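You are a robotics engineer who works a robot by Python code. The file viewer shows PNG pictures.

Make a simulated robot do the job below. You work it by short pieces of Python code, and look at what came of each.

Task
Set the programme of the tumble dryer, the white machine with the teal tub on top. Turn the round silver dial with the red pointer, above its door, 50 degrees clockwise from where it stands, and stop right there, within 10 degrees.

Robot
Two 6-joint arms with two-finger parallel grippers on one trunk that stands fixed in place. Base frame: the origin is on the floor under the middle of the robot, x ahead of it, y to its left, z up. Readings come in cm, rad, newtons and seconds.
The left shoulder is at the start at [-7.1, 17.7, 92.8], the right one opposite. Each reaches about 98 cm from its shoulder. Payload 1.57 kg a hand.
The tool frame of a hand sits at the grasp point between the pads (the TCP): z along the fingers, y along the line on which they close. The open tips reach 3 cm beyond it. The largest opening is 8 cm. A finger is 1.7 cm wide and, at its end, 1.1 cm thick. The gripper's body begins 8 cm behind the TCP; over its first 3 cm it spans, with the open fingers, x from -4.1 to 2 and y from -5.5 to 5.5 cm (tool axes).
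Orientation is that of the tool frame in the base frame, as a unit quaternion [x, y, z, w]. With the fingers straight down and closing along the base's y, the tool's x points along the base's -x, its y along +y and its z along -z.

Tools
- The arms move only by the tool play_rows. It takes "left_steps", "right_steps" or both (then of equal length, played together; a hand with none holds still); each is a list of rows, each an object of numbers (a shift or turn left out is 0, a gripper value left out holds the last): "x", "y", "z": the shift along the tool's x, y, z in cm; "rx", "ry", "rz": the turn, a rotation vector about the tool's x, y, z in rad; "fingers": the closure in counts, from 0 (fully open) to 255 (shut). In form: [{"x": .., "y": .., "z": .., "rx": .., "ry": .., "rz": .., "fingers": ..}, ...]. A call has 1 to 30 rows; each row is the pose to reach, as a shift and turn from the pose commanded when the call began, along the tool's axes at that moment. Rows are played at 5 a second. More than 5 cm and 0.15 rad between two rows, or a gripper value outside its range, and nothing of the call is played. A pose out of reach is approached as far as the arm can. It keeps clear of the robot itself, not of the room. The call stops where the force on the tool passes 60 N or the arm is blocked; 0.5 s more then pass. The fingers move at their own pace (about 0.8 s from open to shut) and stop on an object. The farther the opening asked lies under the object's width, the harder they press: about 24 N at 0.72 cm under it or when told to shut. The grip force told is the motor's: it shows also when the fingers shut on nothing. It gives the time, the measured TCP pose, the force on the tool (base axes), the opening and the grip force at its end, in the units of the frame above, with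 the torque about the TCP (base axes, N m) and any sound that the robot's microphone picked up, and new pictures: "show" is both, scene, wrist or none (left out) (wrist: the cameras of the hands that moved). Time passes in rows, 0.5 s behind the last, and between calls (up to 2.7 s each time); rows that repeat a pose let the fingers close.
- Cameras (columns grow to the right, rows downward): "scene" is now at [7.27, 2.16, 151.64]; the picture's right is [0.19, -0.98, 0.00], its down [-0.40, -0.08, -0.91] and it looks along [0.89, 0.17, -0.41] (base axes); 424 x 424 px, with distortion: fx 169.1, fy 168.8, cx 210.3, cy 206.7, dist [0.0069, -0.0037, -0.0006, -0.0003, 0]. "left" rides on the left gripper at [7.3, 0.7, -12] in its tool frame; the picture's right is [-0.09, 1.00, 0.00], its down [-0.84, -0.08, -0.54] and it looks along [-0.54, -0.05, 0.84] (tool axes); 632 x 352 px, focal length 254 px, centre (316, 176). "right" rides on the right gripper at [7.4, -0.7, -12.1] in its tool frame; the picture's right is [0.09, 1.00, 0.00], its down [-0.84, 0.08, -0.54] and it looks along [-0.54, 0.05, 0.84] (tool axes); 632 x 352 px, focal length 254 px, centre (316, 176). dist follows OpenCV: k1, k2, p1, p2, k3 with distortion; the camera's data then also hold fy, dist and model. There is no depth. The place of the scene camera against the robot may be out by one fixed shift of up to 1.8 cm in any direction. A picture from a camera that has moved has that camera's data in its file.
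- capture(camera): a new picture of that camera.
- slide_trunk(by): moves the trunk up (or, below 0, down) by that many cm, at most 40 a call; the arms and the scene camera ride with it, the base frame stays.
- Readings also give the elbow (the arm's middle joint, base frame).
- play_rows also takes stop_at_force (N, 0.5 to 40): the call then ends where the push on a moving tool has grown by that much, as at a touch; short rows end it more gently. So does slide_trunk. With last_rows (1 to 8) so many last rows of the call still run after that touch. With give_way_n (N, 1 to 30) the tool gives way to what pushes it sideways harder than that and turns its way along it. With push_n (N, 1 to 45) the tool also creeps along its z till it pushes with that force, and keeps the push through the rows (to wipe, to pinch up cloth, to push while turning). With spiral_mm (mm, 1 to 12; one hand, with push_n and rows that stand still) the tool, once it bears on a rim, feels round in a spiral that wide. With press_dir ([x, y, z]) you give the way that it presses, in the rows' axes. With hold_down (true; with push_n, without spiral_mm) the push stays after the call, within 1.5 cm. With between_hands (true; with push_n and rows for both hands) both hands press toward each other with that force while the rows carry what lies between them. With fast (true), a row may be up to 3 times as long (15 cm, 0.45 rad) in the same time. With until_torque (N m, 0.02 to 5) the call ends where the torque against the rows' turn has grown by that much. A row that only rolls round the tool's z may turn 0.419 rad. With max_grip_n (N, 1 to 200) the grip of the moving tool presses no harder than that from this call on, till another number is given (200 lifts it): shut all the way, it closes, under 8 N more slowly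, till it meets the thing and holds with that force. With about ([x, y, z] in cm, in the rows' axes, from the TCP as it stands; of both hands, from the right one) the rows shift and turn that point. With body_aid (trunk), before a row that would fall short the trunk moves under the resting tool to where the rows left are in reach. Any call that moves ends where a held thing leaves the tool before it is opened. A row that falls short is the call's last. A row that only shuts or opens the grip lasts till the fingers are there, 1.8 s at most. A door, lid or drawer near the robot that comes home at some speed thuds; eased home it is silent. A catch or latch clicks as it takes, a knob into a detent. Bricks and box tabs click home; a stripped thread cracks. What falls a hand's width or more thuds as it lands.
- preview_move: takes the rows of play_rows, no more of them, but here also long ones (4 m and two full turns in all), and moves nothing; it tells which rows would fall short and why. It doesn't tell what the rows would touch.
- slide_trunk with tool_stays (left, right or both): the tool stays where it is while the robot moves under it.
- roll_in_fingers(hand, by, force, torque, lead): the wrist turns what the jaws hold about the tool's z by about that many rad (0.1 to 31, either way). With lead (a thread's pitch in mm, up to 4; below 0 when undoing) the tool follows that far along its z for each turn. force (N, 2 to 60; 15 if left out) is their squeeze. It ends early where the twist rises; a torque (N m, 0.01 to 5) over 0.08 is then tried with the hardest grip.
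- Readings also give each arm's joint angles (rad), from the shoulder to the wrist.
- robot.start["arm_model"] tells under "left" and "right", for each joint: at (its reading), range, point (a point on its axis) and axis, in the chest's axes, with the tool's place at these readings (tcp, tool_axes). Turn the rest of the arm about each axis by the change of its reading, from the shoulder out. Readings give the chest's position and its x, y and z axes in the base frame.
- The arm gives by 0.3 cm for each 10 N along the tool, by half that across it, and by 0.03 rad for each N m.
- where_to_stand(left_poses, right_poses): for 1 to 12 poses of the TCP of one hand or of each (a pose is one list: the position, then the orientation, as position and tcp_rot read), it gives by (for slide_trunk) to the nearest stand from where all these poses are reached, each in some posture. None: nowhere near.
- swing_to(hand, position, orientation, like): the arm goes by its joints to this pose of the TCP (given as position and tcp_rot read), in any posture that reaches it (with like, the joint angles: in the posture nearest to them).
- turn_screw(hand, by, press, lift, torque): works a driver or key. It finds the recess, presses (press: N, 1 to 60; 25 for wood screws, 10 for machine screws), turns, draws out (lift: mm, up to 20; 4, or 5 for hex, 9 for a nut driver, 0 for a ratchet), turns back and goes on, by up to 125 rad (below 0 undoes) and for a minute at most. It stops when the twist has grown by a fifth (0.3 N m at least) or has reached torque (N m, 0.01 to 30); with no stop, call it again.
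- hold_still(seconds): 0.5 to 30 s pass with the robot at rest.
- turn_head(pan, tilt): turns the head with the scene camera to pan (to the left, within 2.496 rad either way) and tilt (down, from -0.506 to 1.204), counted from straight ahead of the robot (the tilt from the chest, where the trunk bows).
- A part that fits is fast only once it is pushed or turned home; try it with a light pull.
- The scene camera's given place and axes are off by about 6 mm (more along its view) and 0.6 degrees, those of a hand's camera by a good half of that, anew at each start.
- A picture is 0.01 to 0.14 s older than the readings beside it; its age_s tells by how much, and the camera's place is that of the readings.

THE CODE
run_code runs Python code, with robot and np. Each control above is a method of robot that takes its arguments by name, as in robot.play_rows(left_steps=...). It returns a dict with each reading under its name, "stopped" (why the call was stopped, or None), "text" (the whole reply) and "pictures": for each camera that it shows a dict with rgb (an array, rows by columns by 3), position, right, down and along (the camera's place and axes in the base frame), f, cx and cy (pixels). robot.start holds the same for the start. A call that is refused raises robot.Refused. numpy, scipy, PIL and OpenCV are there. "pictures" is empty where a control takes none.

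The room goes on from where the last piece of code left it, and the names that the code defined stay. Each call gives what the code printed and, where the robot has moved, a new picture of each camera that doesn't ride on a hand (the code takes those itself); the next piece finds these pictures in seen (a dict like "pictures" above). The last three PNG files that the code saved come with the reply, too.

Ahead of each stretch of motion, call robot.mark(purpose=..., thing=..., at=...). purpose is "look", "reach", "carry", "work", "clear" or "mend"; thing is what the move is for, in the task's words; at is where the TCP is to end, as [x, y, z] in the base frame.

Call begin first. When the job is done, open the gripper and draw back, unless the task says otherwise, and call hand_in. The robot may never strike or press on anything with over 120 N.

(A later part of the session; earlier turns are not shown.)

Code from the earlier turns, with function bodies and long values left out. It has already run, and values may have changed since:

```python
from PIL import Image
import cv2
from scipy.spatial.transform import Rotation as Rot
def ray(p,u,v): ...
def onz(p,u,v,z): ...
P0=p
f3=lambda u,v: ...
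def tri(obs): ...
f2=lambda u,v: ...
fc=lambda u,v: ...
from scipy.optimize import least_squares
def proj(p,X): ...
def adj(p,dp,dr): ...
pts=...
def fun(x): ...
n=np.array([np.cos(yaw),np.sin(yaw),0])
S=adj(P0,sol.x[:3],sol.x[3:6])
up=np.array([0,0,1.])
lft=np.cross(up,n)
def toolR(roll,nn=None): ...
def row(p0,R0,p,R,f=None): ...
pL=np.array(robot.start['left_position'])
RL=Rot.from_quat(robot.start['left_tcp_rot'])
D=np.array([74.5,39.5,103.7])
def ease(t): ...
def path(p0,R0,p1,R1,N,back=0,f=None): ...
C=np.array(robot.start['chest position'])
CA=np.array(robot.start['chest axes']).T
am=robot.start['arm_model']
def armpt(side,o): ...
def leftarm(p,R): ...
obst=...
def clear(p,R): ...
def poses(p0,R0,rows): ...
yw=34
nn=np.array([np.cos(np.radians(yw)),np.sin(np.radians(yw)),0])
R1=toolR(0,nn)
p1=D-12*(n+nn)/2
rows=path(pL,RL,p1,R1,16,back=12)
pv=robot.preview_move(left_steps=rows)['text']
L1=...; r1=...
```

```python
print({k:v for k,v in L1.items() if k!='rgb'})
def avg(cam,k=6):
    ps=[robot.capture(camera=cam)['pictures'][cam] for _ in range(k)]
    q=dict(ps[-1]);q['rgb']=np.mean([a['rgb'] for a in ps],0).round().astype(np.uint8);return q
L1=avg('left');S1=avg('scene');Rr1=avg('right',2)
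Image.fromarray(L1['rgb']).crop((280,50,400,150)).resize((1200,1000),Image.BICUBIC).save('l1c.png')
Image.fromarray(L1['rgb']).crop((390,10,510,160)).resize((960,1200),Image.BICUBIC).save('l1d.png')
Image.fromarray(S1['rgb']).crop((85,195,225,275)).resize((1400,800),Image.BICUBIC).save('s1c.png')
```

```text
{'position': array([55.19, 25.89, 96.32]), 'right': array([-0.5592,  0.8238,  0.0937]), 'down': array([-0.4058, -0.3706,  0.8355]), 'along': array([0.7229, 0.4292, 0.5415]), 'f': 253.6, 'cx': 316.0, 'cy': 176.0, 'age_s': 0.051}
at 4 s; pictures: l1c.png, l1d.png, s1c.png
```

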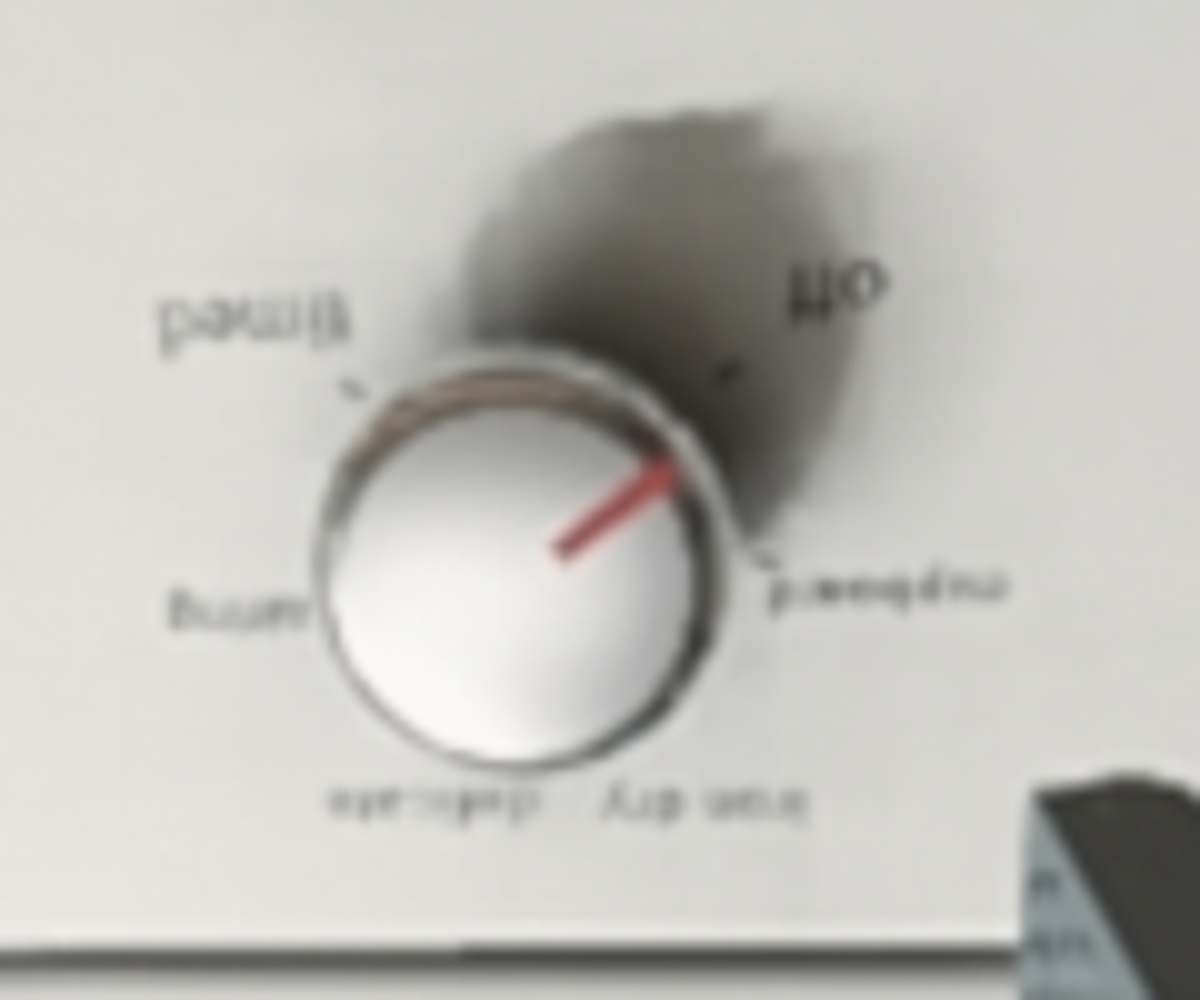

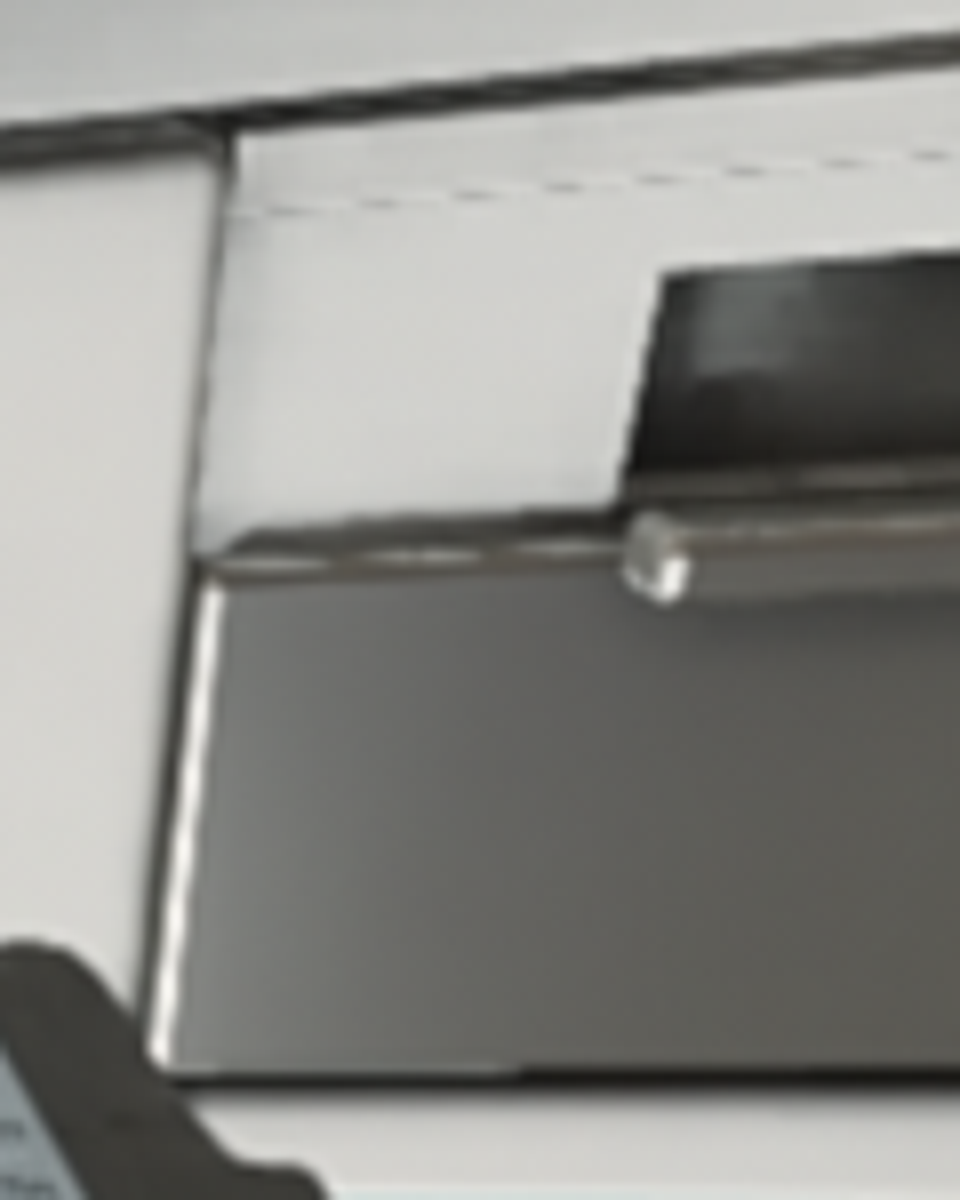

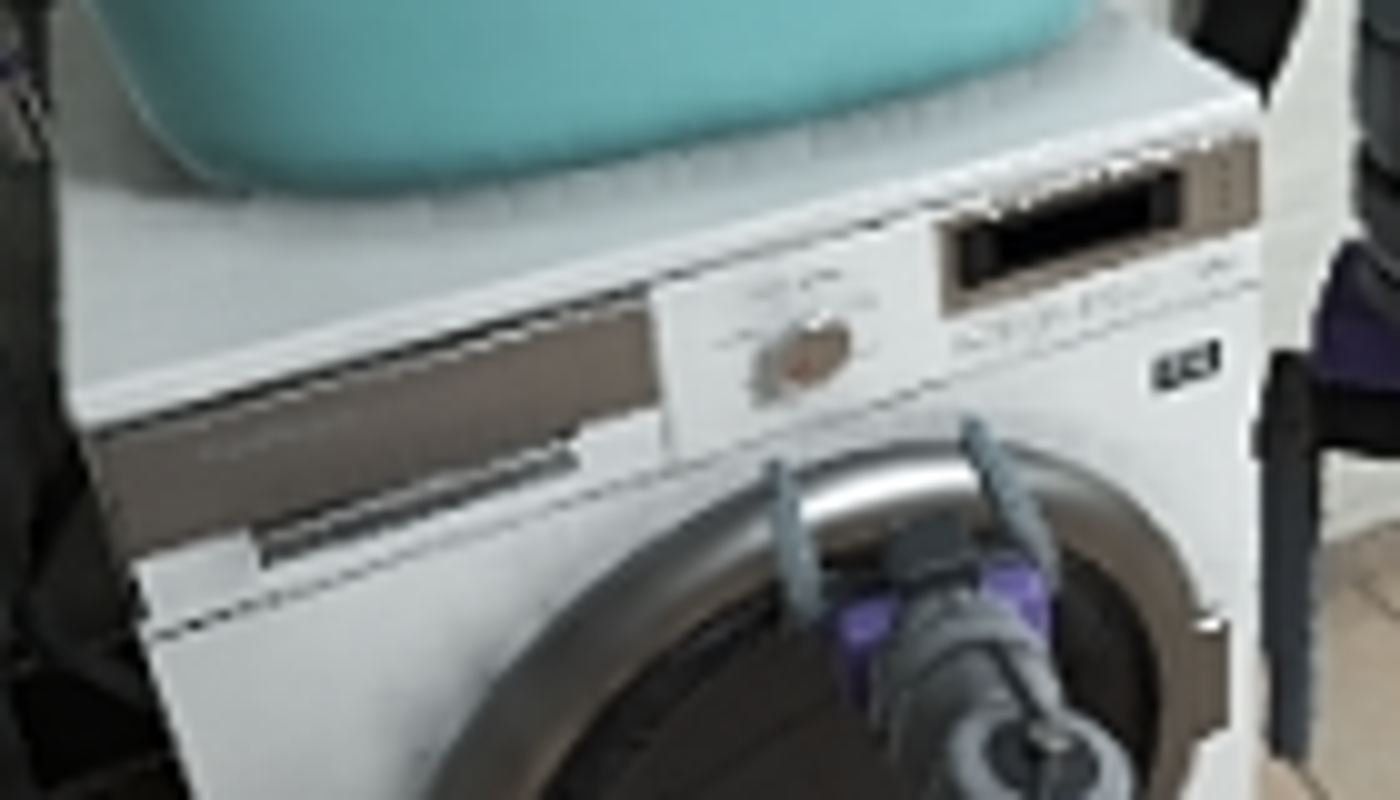

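```python
def cr(x0,y0,s):return lambda u,v:((u+.5)/s-.5+x0,(v+.5)/s-.5+y0)
lc=cr(280,50,10);ld=cr(390,10,8);rc=cr(460,240,10);sc=cr(85,195,10)
pts['seam']=[(0,sc(675,463)),(2,rc(535,197)),(3,ld(228,135))]
pts['bLR']=[(0,sc(660,403)),(2,rc(692,385)),(3,ld(205,575))]
pts['bUR']=[(0,sc(648,298)),(2,rc(955,712)),(3,ld(160,1070))]
pts['rec']=[(0,sc(580,468)),(2,rc(840,172)),(3,ld(665,272))]
pts['cup']=[(0,sc(742,340)),(2,rc(540,582)),(3,lc(888,592))]
pts['iron']=[(2,rc(578,722)),(3,lc(808,803))]
pts['dial']=[(0,sc(818,357)),(3,lc(510,585))]
pts['trim']=[(0,sc(945,315)),(3,f2(518,177))]
pts['d1']=[(0,sc(962,290)),(3,f2(506,209))]
pts['d2']=[(0,sc(1183,222)),(3,f2(283,217))]
pts['d3']=[(0,sc(1183,167)),(3,f2(310,276))]
pts['k1']=[(0,sc(1221,338)),(3,f2(160,44))]
pts['k2']=[(0,sc(1152,361)),(3,f2(236,33))]
cams=[P0,P0left,P0right,L1];names=list(pts)
pT=np.array(r1['left_position']);RT=Rot.from_quat(r1['left_tcp_rot'])
fixed=[(pT+RT.apply([0,4.55,3]),sc(775,465)),(pT+RT.apply([0,-4.55,3]),sc(972,424))]
def mk(x):
    return [adj(P0,x[0:3],x[3:6]),adj(P0left,RL.apply(x[6:9]),RL.apply(x[9:12])),adj(P0right,x[12:15],x[15:18]),adj(L1,RT.apply(x[6:9]),RT.apply(x[9:12]))]
def fun(x):
    cs=mk(x);X=x[18:].reshape(-1,3);r=[]
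    for n_,Xi in zip(names,X):
        for c,uv in pts[n_]: r+=list((proj(cs[c],Xi)-uv)/0.5)
        if n_[0]=='F': r.append(Xi[2]/0.3)
    for Xi,uv in fixed:r+=list((proj(cs[0],Xi)-uv)/0.8)
    for i,(a,b) in enumerate([(1.1,.01),(.25,.005),(.25,.005)]):
        r+=list(x[6*i:6*i+3]/a)+list(x[6*i+3:6*i+6]/b)
    return np.array(r)
X0=np.array([tri([(cams[c],uv) for c,uv in pts[n_]])[0] for n_ in names])
sol=least_squares(fun,np.r_[np.zeros(18),X0.ravel()])
print(np.round(sol.x[:18].reshape(3,6),3),sol.cost)
XX=dict(zip(names,sol.x[18:].reshape(-1,3)))
for n_ in names:print(n_,np.round(XX[n_],2),round(XX[n_]@n,2))
cs=mk(sol.x)
def onplane(p,uv,c,nn=None):
    nn=n if nn is None else nn
    d=ray(p,*uv);o=np.array(p['position']);return o+d*(c-o@nn)/(d@nn)
for cam in(cs[3],L1):
    cd=XX['dial']@n
    a,b,c_,d_=[onplane(cam,lc(*uv),cd) for uv in((330,585),(690,585),(510,408),(510,762))]
    print('face',np.linalg.norm(a-b),np.linalg.norm(c_-d_),(a+b+c_+d_)/4)
    cp=XX['cup']@n
    a,b=[onplane(cam,lc(*uv),cp) for uv in((352,388),(727,372))];print('ticks',a,b,(a+b)/2)
    # finger tips in the tool frame
    for uv in((502,284),(514,322),(766,260),(764,303)):
        print(uv,np.round(RT.inv().apply(onplane(cam,f2(*uv),(pT+RT.apply([0,0,3]))@RT.apply([0,0,1]),RT.apply([0,0,1]))-pT),2))
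```

```text
[[-1.239e+00  5.410e-01 -8.000e-01 -2.000e-03  1.000e-03  9.000e-03]
 [-4.100e-02 -1.650e-01  1.450e-01 -1.000e-03 -0.000e+00  6.000e-03]
 [-2.000e-03  1.440e-01  1.100e-01  1.000e-03  1.000e-03  3.000e-03]] 17.20575131042121
BL [54.58 64.33 26.79] 84.02
BR [96.03 21.06 28.42] 83.25
seam [70.94 46.52 98.25] 83.2
bUR [ 70.39  46.26 108.72] 82.63
bLR [ 70.59  46.42 102.6 ] 82.89
pl [105.01   0.96  25.93] 75.57
pl2 [76.72 29.91 25.41] 75.68
pl3 [47.84 59.1  25.1 ] 75.55
F1 [ 1.0477e+02  3.9000e-01 -6.0000e-02] 75.0
F2 [7.565e+01 2.954e+01 1.000e-02] 74.66
F3 [ 4.704e+01  5.864e+01 -4.000e-02] 74.66
F4 [47.19  0.65 -0.  ] 34.12
F5 [ 4.713e+01 -5.671e+01 -3.000e-02] -6.13
F6 [ 7.572e+01 -8.555e+01  7.000e-02] -5.96
F7 [ 7.579e+01 -2.798e+01  1.000e-02] 34.44
rec [67.82 49.69 99.88] 83.2
cup [ 73.38  43.35 104.93] 82.72
iron [ 73.98  42.83 107.17] 82.78
dial [ 74.16  39.32 103.95] 80.45
trim [ 81.61  35.66 102.45] 83.21
d1 [ 81.94  34.74 103.97] 82.79
d2 [ 92.27  24.64 103.93] 83.08
d3 [ 92.07  24.57 107.68] 82.89
k1 [94.44 22.93 94.81] 83.43
k2 [90.94 26.35 94.8 ] 83.33
face 3.353444489225145 3.34395658701877 [ 74.16688896  39.30488943 103.97887565]
ticks [ 77.02603668  39.636577   102.66442455] [ 74.45986944  42.24792776 102.71291965] [ 75.74295306  40.94225238 102.6886721 ]
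(502, 284) [ 0.74 -4.39  3.  ]
(514, 322) [-0.67 -4.32  3.  ]
(766, 260) [0.73 4.   3.  ]
(764, 303) [-0.78  4.    3.  ]
face 3.3695386863833097 3.3578807140327496 [ 74.0318186   39.44233802 103.96085187]
ticks [ 76.90264383  39.76214248 102.64565764] [ 74.32493341  42.38523965 102.67218835] [ 75.61378862  41.07369106 102.658923  ]
(502, 284) [ 0.7  -4.25  3.  ]
(514, 322) [-0.73 -4.17  3.  ]
(766, 260) [0.74 4.22 3.  ]
(764, 303) [-0.79  4.23  3.  ]
at 4 s; pictures: none, as the robot has not moved
```

```python
def linedir(p,a,b):
    m=np.cross(ray(p,*a),ray(p,*b));d=np.cross(m,up);return (np.degrees(np.arctan2(d[1],d[0]))+90)%180
print('yaw',linedir(L1,f2(262,292),f2(1260,287)),linedir(L1,f2(272,314),f2(1260,324)))
D=np.array([74.03,39.46,103.96])
R2=toolR(0);p2=D-4.0*n
rows=path(p1,R1,p2,R2,7)
for i,r_ in enumerate(rows):r_['fingers']=int(round(70*(i+1)/len(rows)))
pv=robot.preview_move(left_steps=rows)['text'];print(pv)
if pv.startswith('every row'):
    robot.mark(purpose='reach',thing='round silver dial of the tumble dryer',at=[float(v) for v in D-1.35*n])
    r2=robot.play_rows(left_steps=rows)
    print(r2['text'])
    L2=avg('left')
    Image.fromarray(L2['rgb']).resize((1264,704),Image.BICUBIC).save('l2.png')
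    c=proj(L2,D);print(c)
    Image.fromarray(L2['rgb']).crop((250,85,390,195)).resize((1400,1100),Image.BICUBIC).save('l2c.png')
```

```text
yaw 44.44510006668207 44.9065338975135
every row is in reach
t: 5.5
left_position: [71.21, 36.69, 103.9]
left_tcp_rot: [-0.269, 0.654, 0.267, 0.655]
left_contact_force: [0.5, 0.4, -0.1]
left_torque: [-0.03, 0.03, 0.01]
left_gripper_width: 5.82
left_finger_force: 0.0
left_joint angles: [0.061, 0.578, 0.0, 1.782, -1.761, 0.735, 1.838]
left_elbow: [16.23, 18.88, 117.71]
right_position: [41.19, 4.17, 119.3]
right_tcp_rot: [0.0, 1.0, 0.001, 0.001]
right_contact_force: [0.2, -0.3, 0.0]
right_torque: [-0.01, 0.0, 0.04]
right_gripper_width: 7.98
right_finger_force: 0.0
right_joint angles: [-0.515, 0.546, 0.0, 0.555, -0.089, 1.414, 0.52]
right_elbow: [13.58, -8.82, 118.97]
left joints allow a turn about the tool's z of: [4.712, -1.047]
trunk travel left (down, up): [-21.2, 11.6]
chest position: [-10.09, -0.05, 93.3]
chest axes: [[0.9841, 0.0, -0.1774], [0.0, 1.0, 0.0], [0.1774, 0.0, 0.9841]]
head pan, tilt: [0.19, 0.424]
[315.16308405 140.50793011]
at 5 s; pictures: scene, l2.png, l2c.png
```

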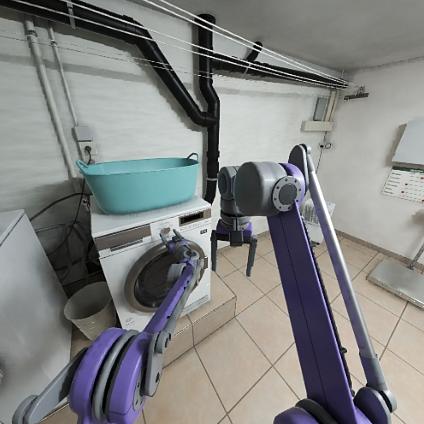

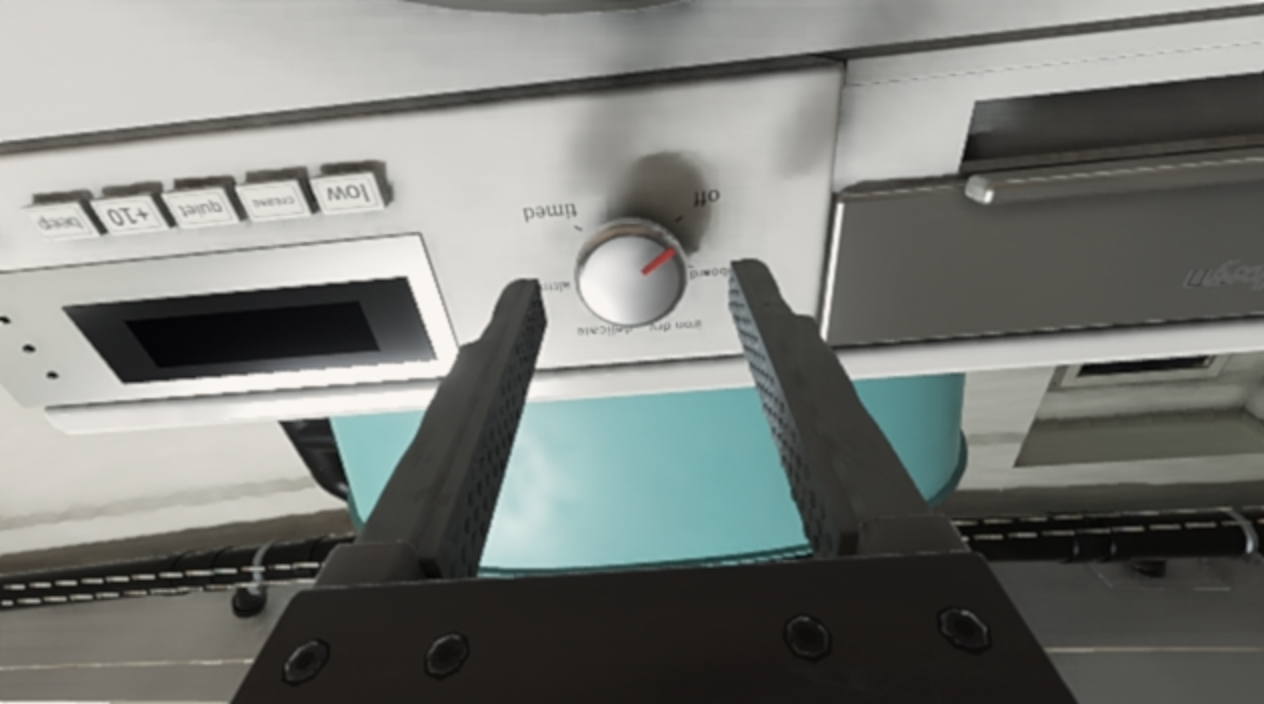

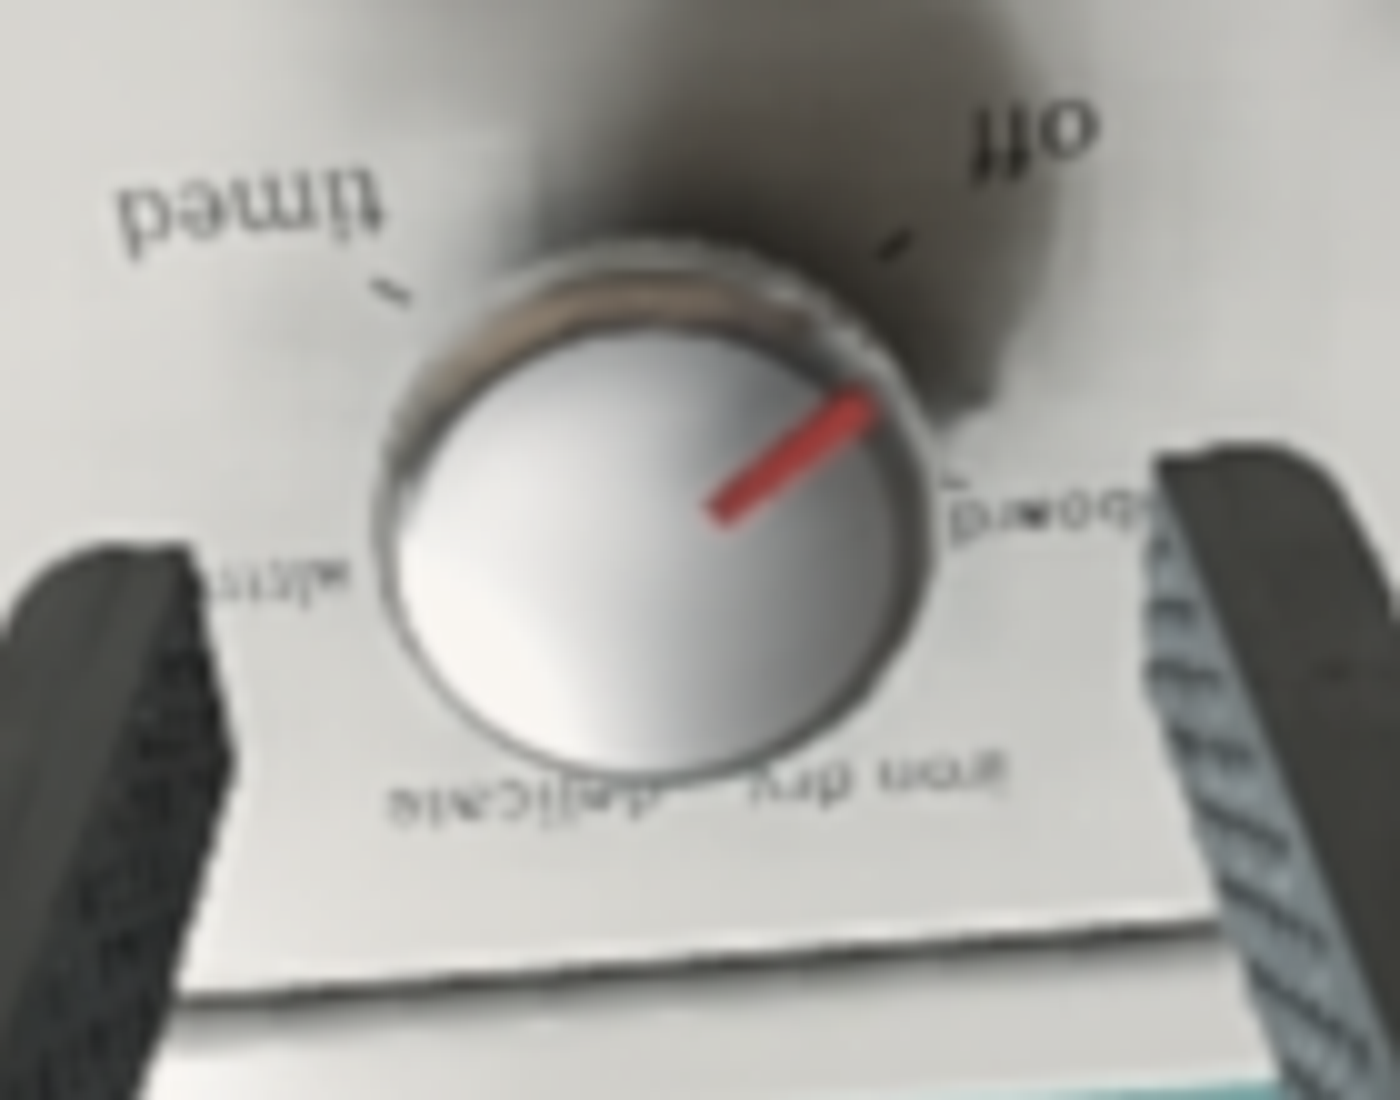

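```python
l2=cr(250,85,10)
for nme,a,b in(('seam',ld(228,135),f2(844,61)),('rec',ld(665,272),f2(975,101)),('trim',f2(518,177),f2(421,233)),('d1',f2(506,209),f2(407,277)),('d2',f2(283,217),f2(63,307)),('d3',f2(310,276),f2(123,383))):
    X,e=tri([(L1,a),(L2,b)]);print(nme,X,e,round(X@n,2))
for cd in(80.0,80.45,80.9):
    for cam,uvs in((L1,[lc(*q) for q in((330,585),(690,585),(510,408),(510,762))]),(L2,[l2(*q) for q in((397,565),(895,545),(640,333),(650,772))])):
        a,b,c_,d_=[onplane(cam,uv,cd) for uv in uvs]
        print(cd,round(np.linalg.norm(a-b),2),round(np.linalg.norm(c_-d_),2),round((a+b)@lft/2,2),round((c_+d_)[2]/2,2))
print(D@lft)
def rect(p,c0,half=4,px=800):
    g=(np.arange(px)+.5)/px*2*half-half
    U,V=np.meshgrid(g,g);X=c0-U[...,None]*lft-V[...,None]*up-np.array(p['position'])
    z=X@p['along'];u=p['cx']+p['f']*(X@p['right'])/z;v=p['cy']+p['f']*(X@p['down'])/z
    return cv2.remap(p['rgb'],u.astype('f4'),v.astype('f4'),cv2.INTER_CUBIC)
def pointer(p,name=None):
    im=rect(p,D);a=im.astype(float);w=a[...,0]-(a[...,1]+a[...,2])/2
    yy,xx=np.mgrid[:800,:800];m=(w>45)&(np.hypot(xx-400,yy-400)<220)
    P=np.c_[xx[m],yy[m]]-399.5;c=P.mean(0);v=np.linalg.svd(P-c,full_matrices=False)[2][0];v*=np.sign(v@c)
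    if name:Image.fromarray(im).save(name)
    return round(np.degrees(np.arctan2(v[0],-v[1])),1),round(np.degrees(np.arctan2(c[0],-c[1])),1),m.sum()
print(pointer(L1),pointer(L2,'rect2.png'))
```

```text
seam [70.78 46.6  98.17] [0.02 0.02] 83.15
rec [67.64 49.81 99.76] [0.01 0.01] 83.16
trim [ 81.32  35.7  102.43] [0. 0.] 83.02
d1 [ 81.46  34.71 103.89] [0.01 0.01] 82.43
d2 [ 91.24  24.73 103.86] [0.02 0.02] 82.41
d3 [ 91.6   24.67 107.72] [0.04 0.04] 82.63
80.0 3.3 3.29 -23.7 103.84
80.0 3.32 3.19 -23.79 103.77
80.45 3.37 3.36 -23.77 103.99
80.45 3.41 3.28 -23.81 103.98
80.9 3.44 3.42 -23.84 104.15
80.9 3.51 3.37 -23.83 104.19
-23.743450112493957
(np.float64(-125.0), np.float64(-124.3), np.int64(2454)) (np.float64(-124.4), np.float64(-124.0), np.int64(3285))
at 5 s; pictures: rect2.png
```

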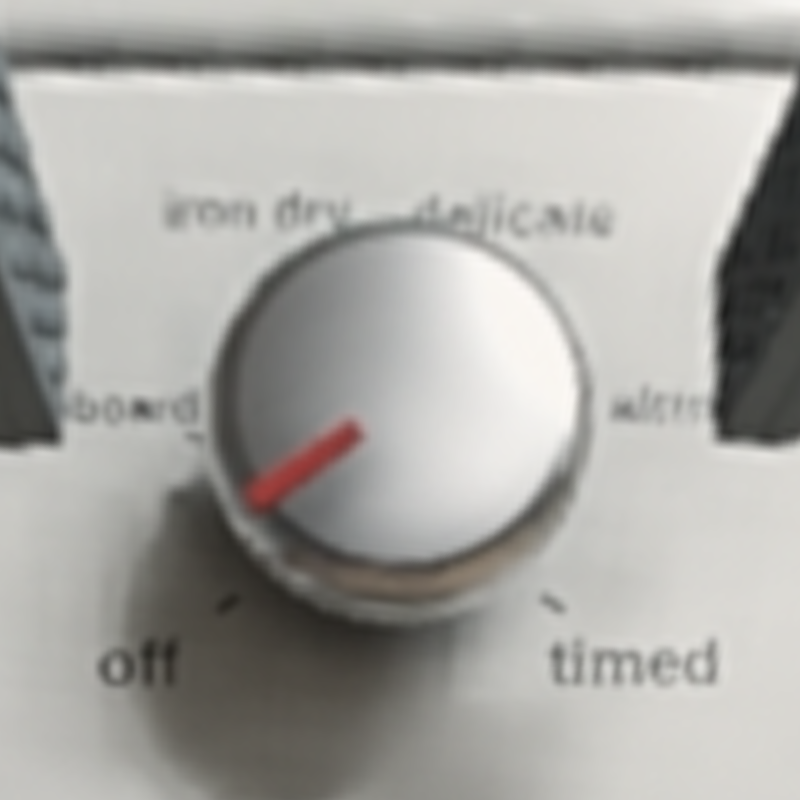

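```python
D=D-0.04*lft+np.array([0,0,0.03])
p3=D-1.42*n
rows=path(p2,R2,p3,R2,4)
for r_,f in zip(rows,(75,82,90,95)):r_['fingers']=f
rows.append(dict(rows[-1],fingers=255))
robot.mark(purpose='reach',thing='round silver dial of the tumble dryer',at=[float(v) for v in p3])
r3=robot.play_rows(left_steps=rows,max_grip_n=20)
print(r3['text'])
L3=avg('left',3)
Image.fromarray(L3['rgb']).resize((1264,704),Image.BICUBIC).save('l3.png')
print(pointer(L3,'rect3.png'))
```

```text
t: 7.3
left_position: [73.09, 38.41, 104.02]
left_tcp_rot: [-0.268, 0.655, 0.268, 0.653]
left_contact_force: [0.2, -0.3, 0.4]
left_torque: [-0.02, 0.03, -0.03]
left_gripper_width: 3.97
left_finger_force: 18.8
left_joint angles: [0.087, 0.639, 0.0, 1.728, -1.765, 0.709, 1.845]
left_elbow: [17.7, 19.47, 116.2]
right_position: [41.19, 4.17, 119.29]
right_tcp_rot: [0.0, 1.0, 0.001, 0.001]
right_contact_force: [0.2, 0.3, 0.1]
right_torque: [-0.01, 0.0, 0.0]
right_gripper_width: 7.98
right_finger_force: 0.0
right_joint angles: [-0.515, 0.546, 0.0, 0.555, -0.089, 1.414, 0.52]
right_elbow: [13.58, -8.82, 118.97]
left joints allow a turn about the tool's z of: [4.712, -1.047]
trunk travel left (down, up): [-21.2, 11.6]
chest position: [-10.09, -0.05, 93.3]
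chest axes: [[0.9841, 0.0, -0.1775], [0.0, 1.0, 0.0], [0.1775, 0.0, 0.9841]]
head pan, tilt: [0.19, 0.424]
(np.float64(-124.9), np.float64(-123.6), np.int64(3376))
at 7 s; pictures: scene, l3.png, rect3.png
```

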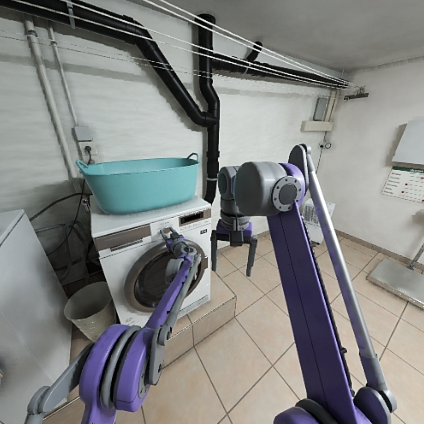

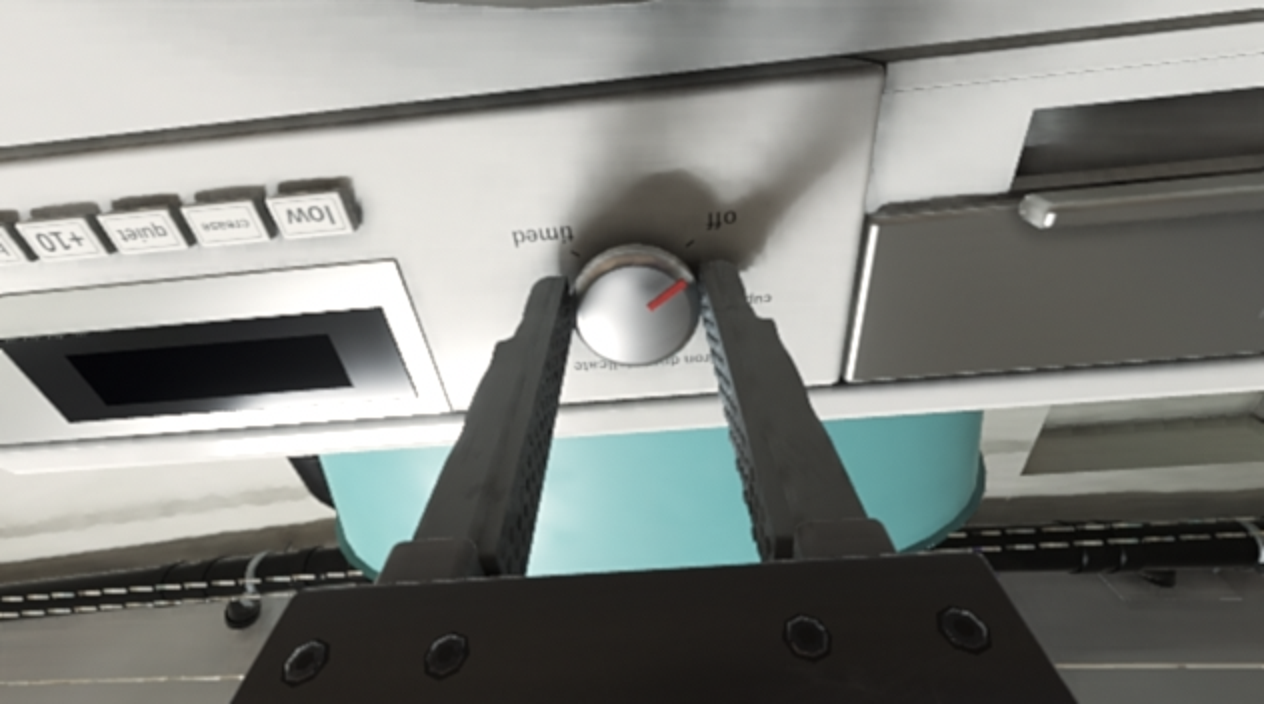

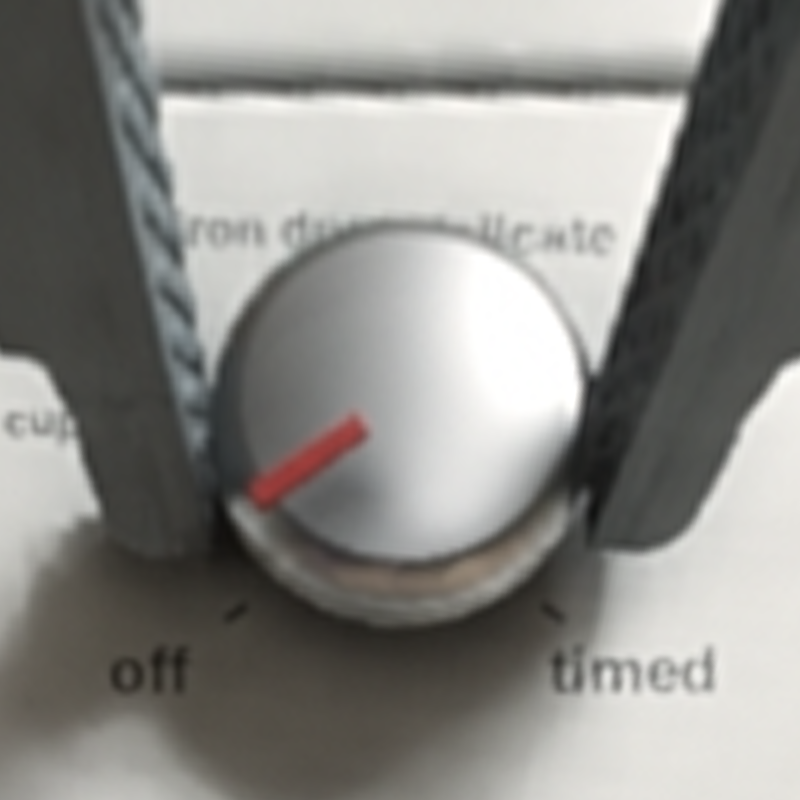

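```python
A=np.radians(50)
rows=[{'rz':float(A*ease(i/9))} for i in range(1,10)]
pv=robot.preview_move(left_steps=rows)['text'];print(pv)
if pv.startswith('every row'):
    robot.mark(purpose='work',thing='round silver dial of the tumble dryer',at=[float(v) for v in p3])
    r4=robot.play_rows(left_steps=rows,until_torque=0.9)
    print(r4['text'])
    print(np.degrees((Rot.from_quat(r3['left_tcp_rot']).inv()*Rot.from_quat(r4['left_tcp_rot'])).as_rotvec()))
    L4=avg('left',3)
    Image.fromarray(L4['rgb']).resize((1264,704),Image.BICUBIC).save('l4.png')
    print(pointer(L4,'rect4.png'))
```

```text
every row is in reach
t: 9.5
left_position: [73.11, 38.57, 104.11]
left_tcp_rot: [0.034, 0.707, 0.52, 0.479]
left_contact_force: [-3.6, 1.1, -0.1]
left_torque: [-0.16, 0.11, -0.02]
left_gripper_width: 3.97
left_finger_force: 19.8
left_joint angles: [0.087, 0.637, 0.0, 1.728, -1.765, 0.707, 0.969]
left_elbow: [17.7, 19.47, 116.2]
right_position: [41.15, 4.19, 119.31]
right_tcp_rot: [0.0, 1.0, 0.001, 0.001]
right_contact_force: [0.4, 0.2, 0.0]
right_torque: [0.0, 0.01, -0.02]
right_gripper_width: 7.98
right_finger_force: 0.1
right_joint angles: [-0.515, 0.546, 0.0, 0.555, -0.089, 1.414, 0.52]
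right_elbow: [13.58, -8.82, 118.97]
left joints allow a turn about the tool's z of: [3.84, -1.92]
trunk travel left (down, up): [-21.2, 11.6]
chest position: [-10.12, -0.03, 93.3]
chest axes: [[0.9842, 0.0, -0.1772], [0.0, 1.0, -0.0002], [0.1772, 0.0002, 0.9842]]
head pan, tilt: [0.19, 0.424]
heard: click
[-0.06507642 -0.06460314 50.04187657]
(np.float64(-74.5), np.float64(-71.4), np.int64(1733))
at 9 s; pictures: scene, l4.png, rect4.png
```

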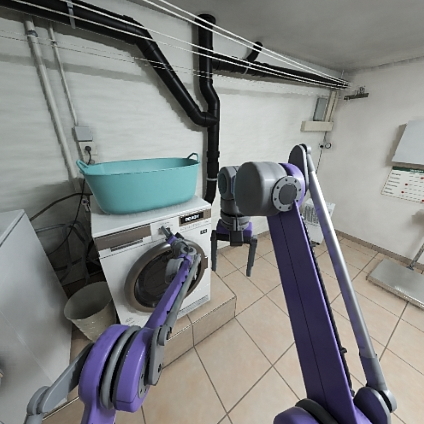

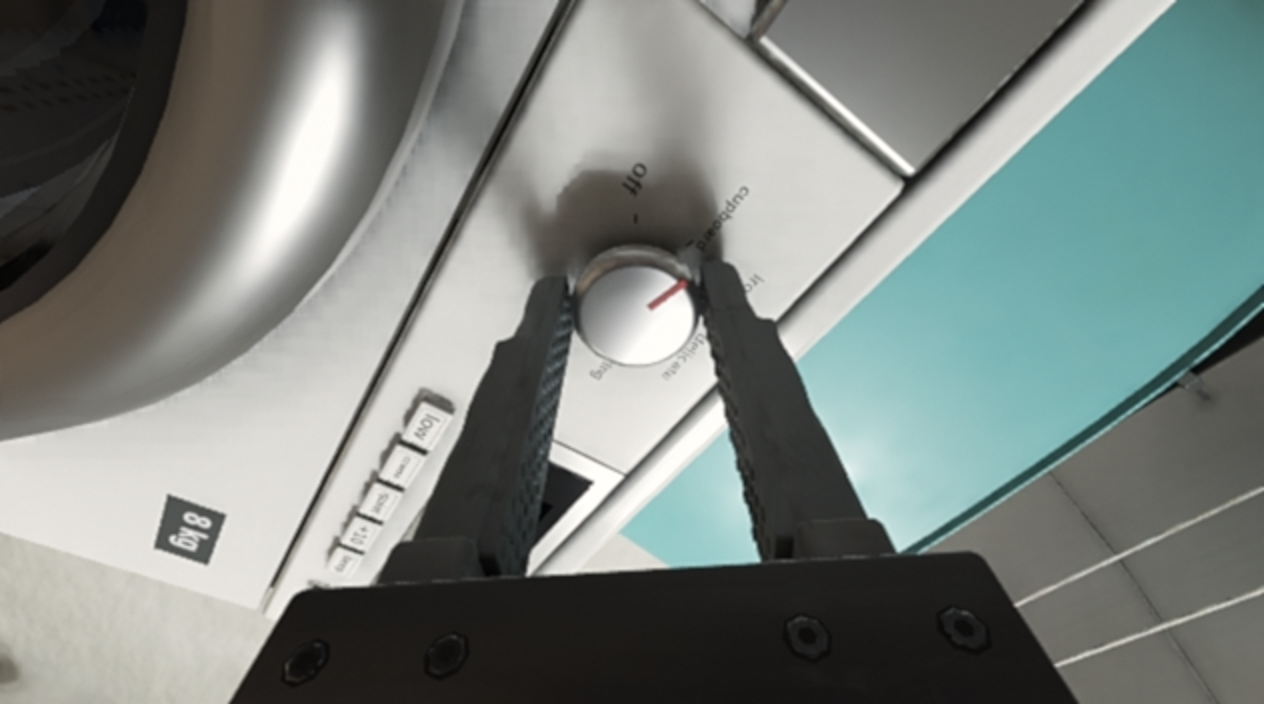

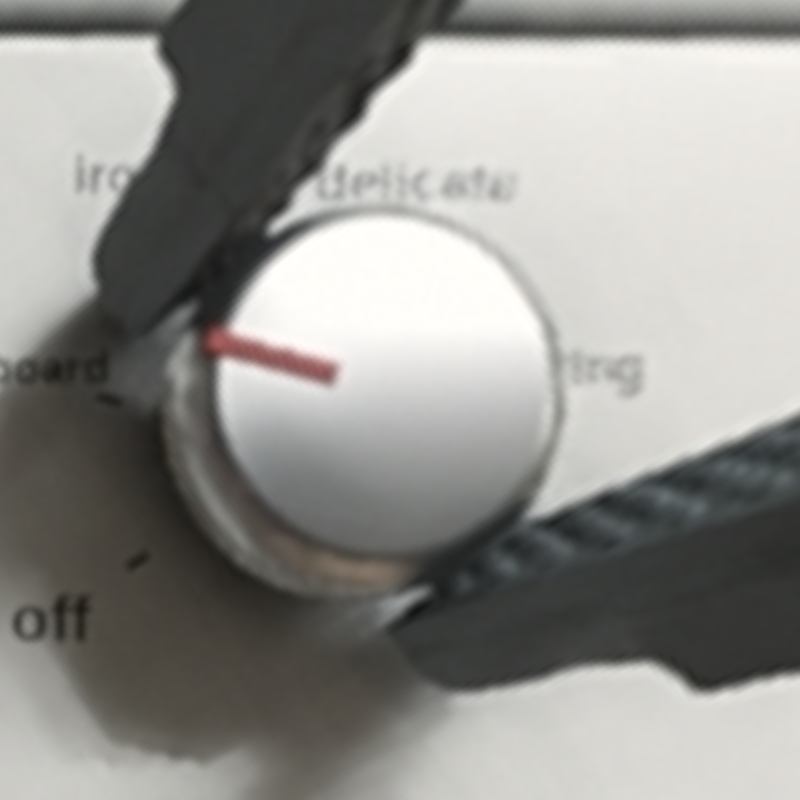

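```python
R4=toolR(50)
way=[(0,0),(1.0,0),(2.8,0.1),(5.2,0.8),(7.8,2.0),(10.2,3.3),(12,4.4),(13,5)]
rows=[row(p3,R4,p3-a*n+b*lft,R4,f) for (a,b),f in zip(way,(80,50,20,0,0,0,0,0))]
rows[0]={'fingers':80}
print(np.round([clear(p3-a*n+b*lft,R4) for a,b in way],1))
pe=p3-13*n+5*lft
pv=robot.preview_move(left_steps=rows)['text'];print(pv)
if pv.startswith('every row'):
    robot.mark(purpose='clear',thing='round silver dial of the tumble dryer',at=[float(v) for v in pe])
    r5=robot.play_rows(left_steps=rows)
    print(r5['text'])
    L5=avg('left',4)
    Image.fromarray(L5['rgb']).resize((1264,704),Image.BICUBIC).save('l5.png')
    print(pointer(L5,'rect5.png'))
```

```text
[5.5 5.1 4.5 4.3 4.6 5.5 6.5 7.3]
every row is in reach
t: 12.1
left_position: [60.32, 32.9, 103.84]
left_tcp_rot: [0.034, 0.705, 0.52, 0.481]
left_contact_force: [0.3, -0.6, -0.1]
left_torque: [-0.01, -0.01, -0.02]
left_gripper_width: 7.98
left_finger_force: 0.1
left_joint angles: [-0.005, 0.295, 0.0, 1.986, -1.754, 0.798, 0.951]
left_elbow: [8.29, 17.43, 123.38]
right_position: [41.19, 4.17, 119.29]
right_tcp_rot: [0.0, 1.0, 0.001, 0.001]
right_contact_force: [-0.5, 0.1, -1.3]
right_torque: [-0.03, -0.02, 0.0]
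right_gripper_width: 7.98
right_finger_force: 0.0
right_joint angles: [-0.515, 0.548, 0.0, 0.555, -0.089, 1.414, 0.52]
right_elbow: [13.58, -8.82, 118.97]
left joints allow a turn about the tool's z of: [3.84, -1.92]
trunk travel left (down, up): [-21.2, 11.6]
chest position: [-10.09, -0.04, 93.3]
chest axes: [[0.9841, 0.0, -0.1774], [0.0, 1.0, -0.0001], [0.1774, 0.0001, 0.9841]]
head pan, tilt: [0.19, 0.424]
(np.float64(-74.7), np.float64(-72.6), np.int64(558))
at 12 s; pictures: scene, l5.png, rect5.png
```

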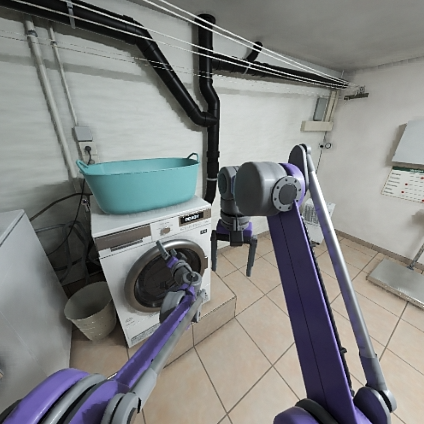

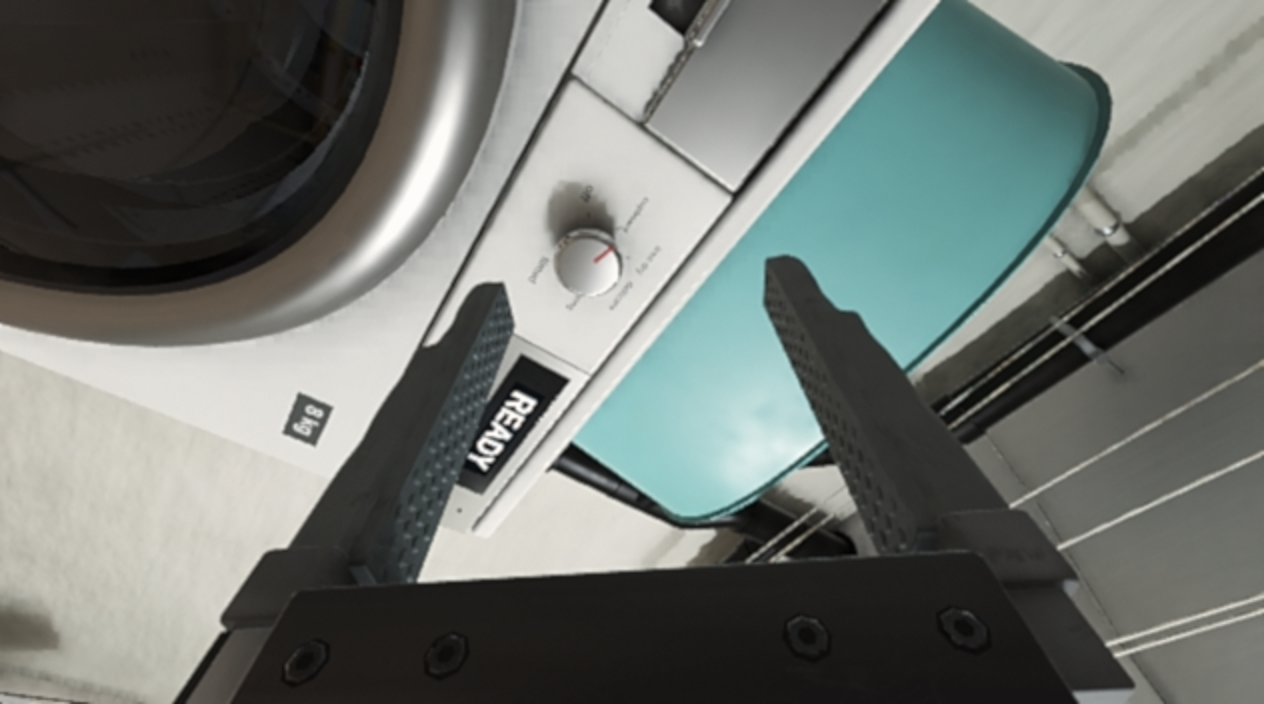

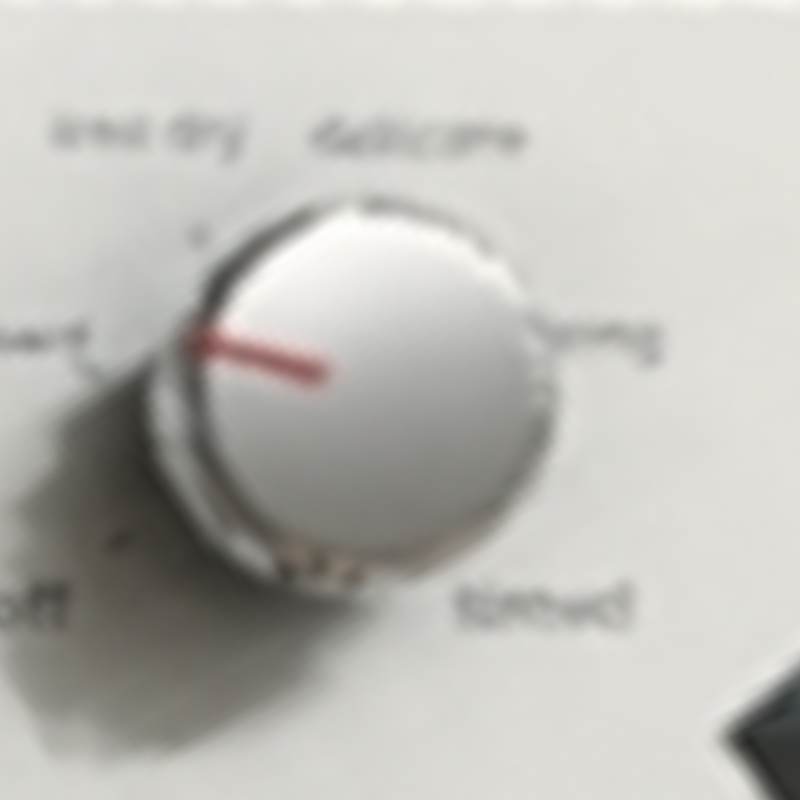

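Request:
hand_in()

```text
Handed in.
```

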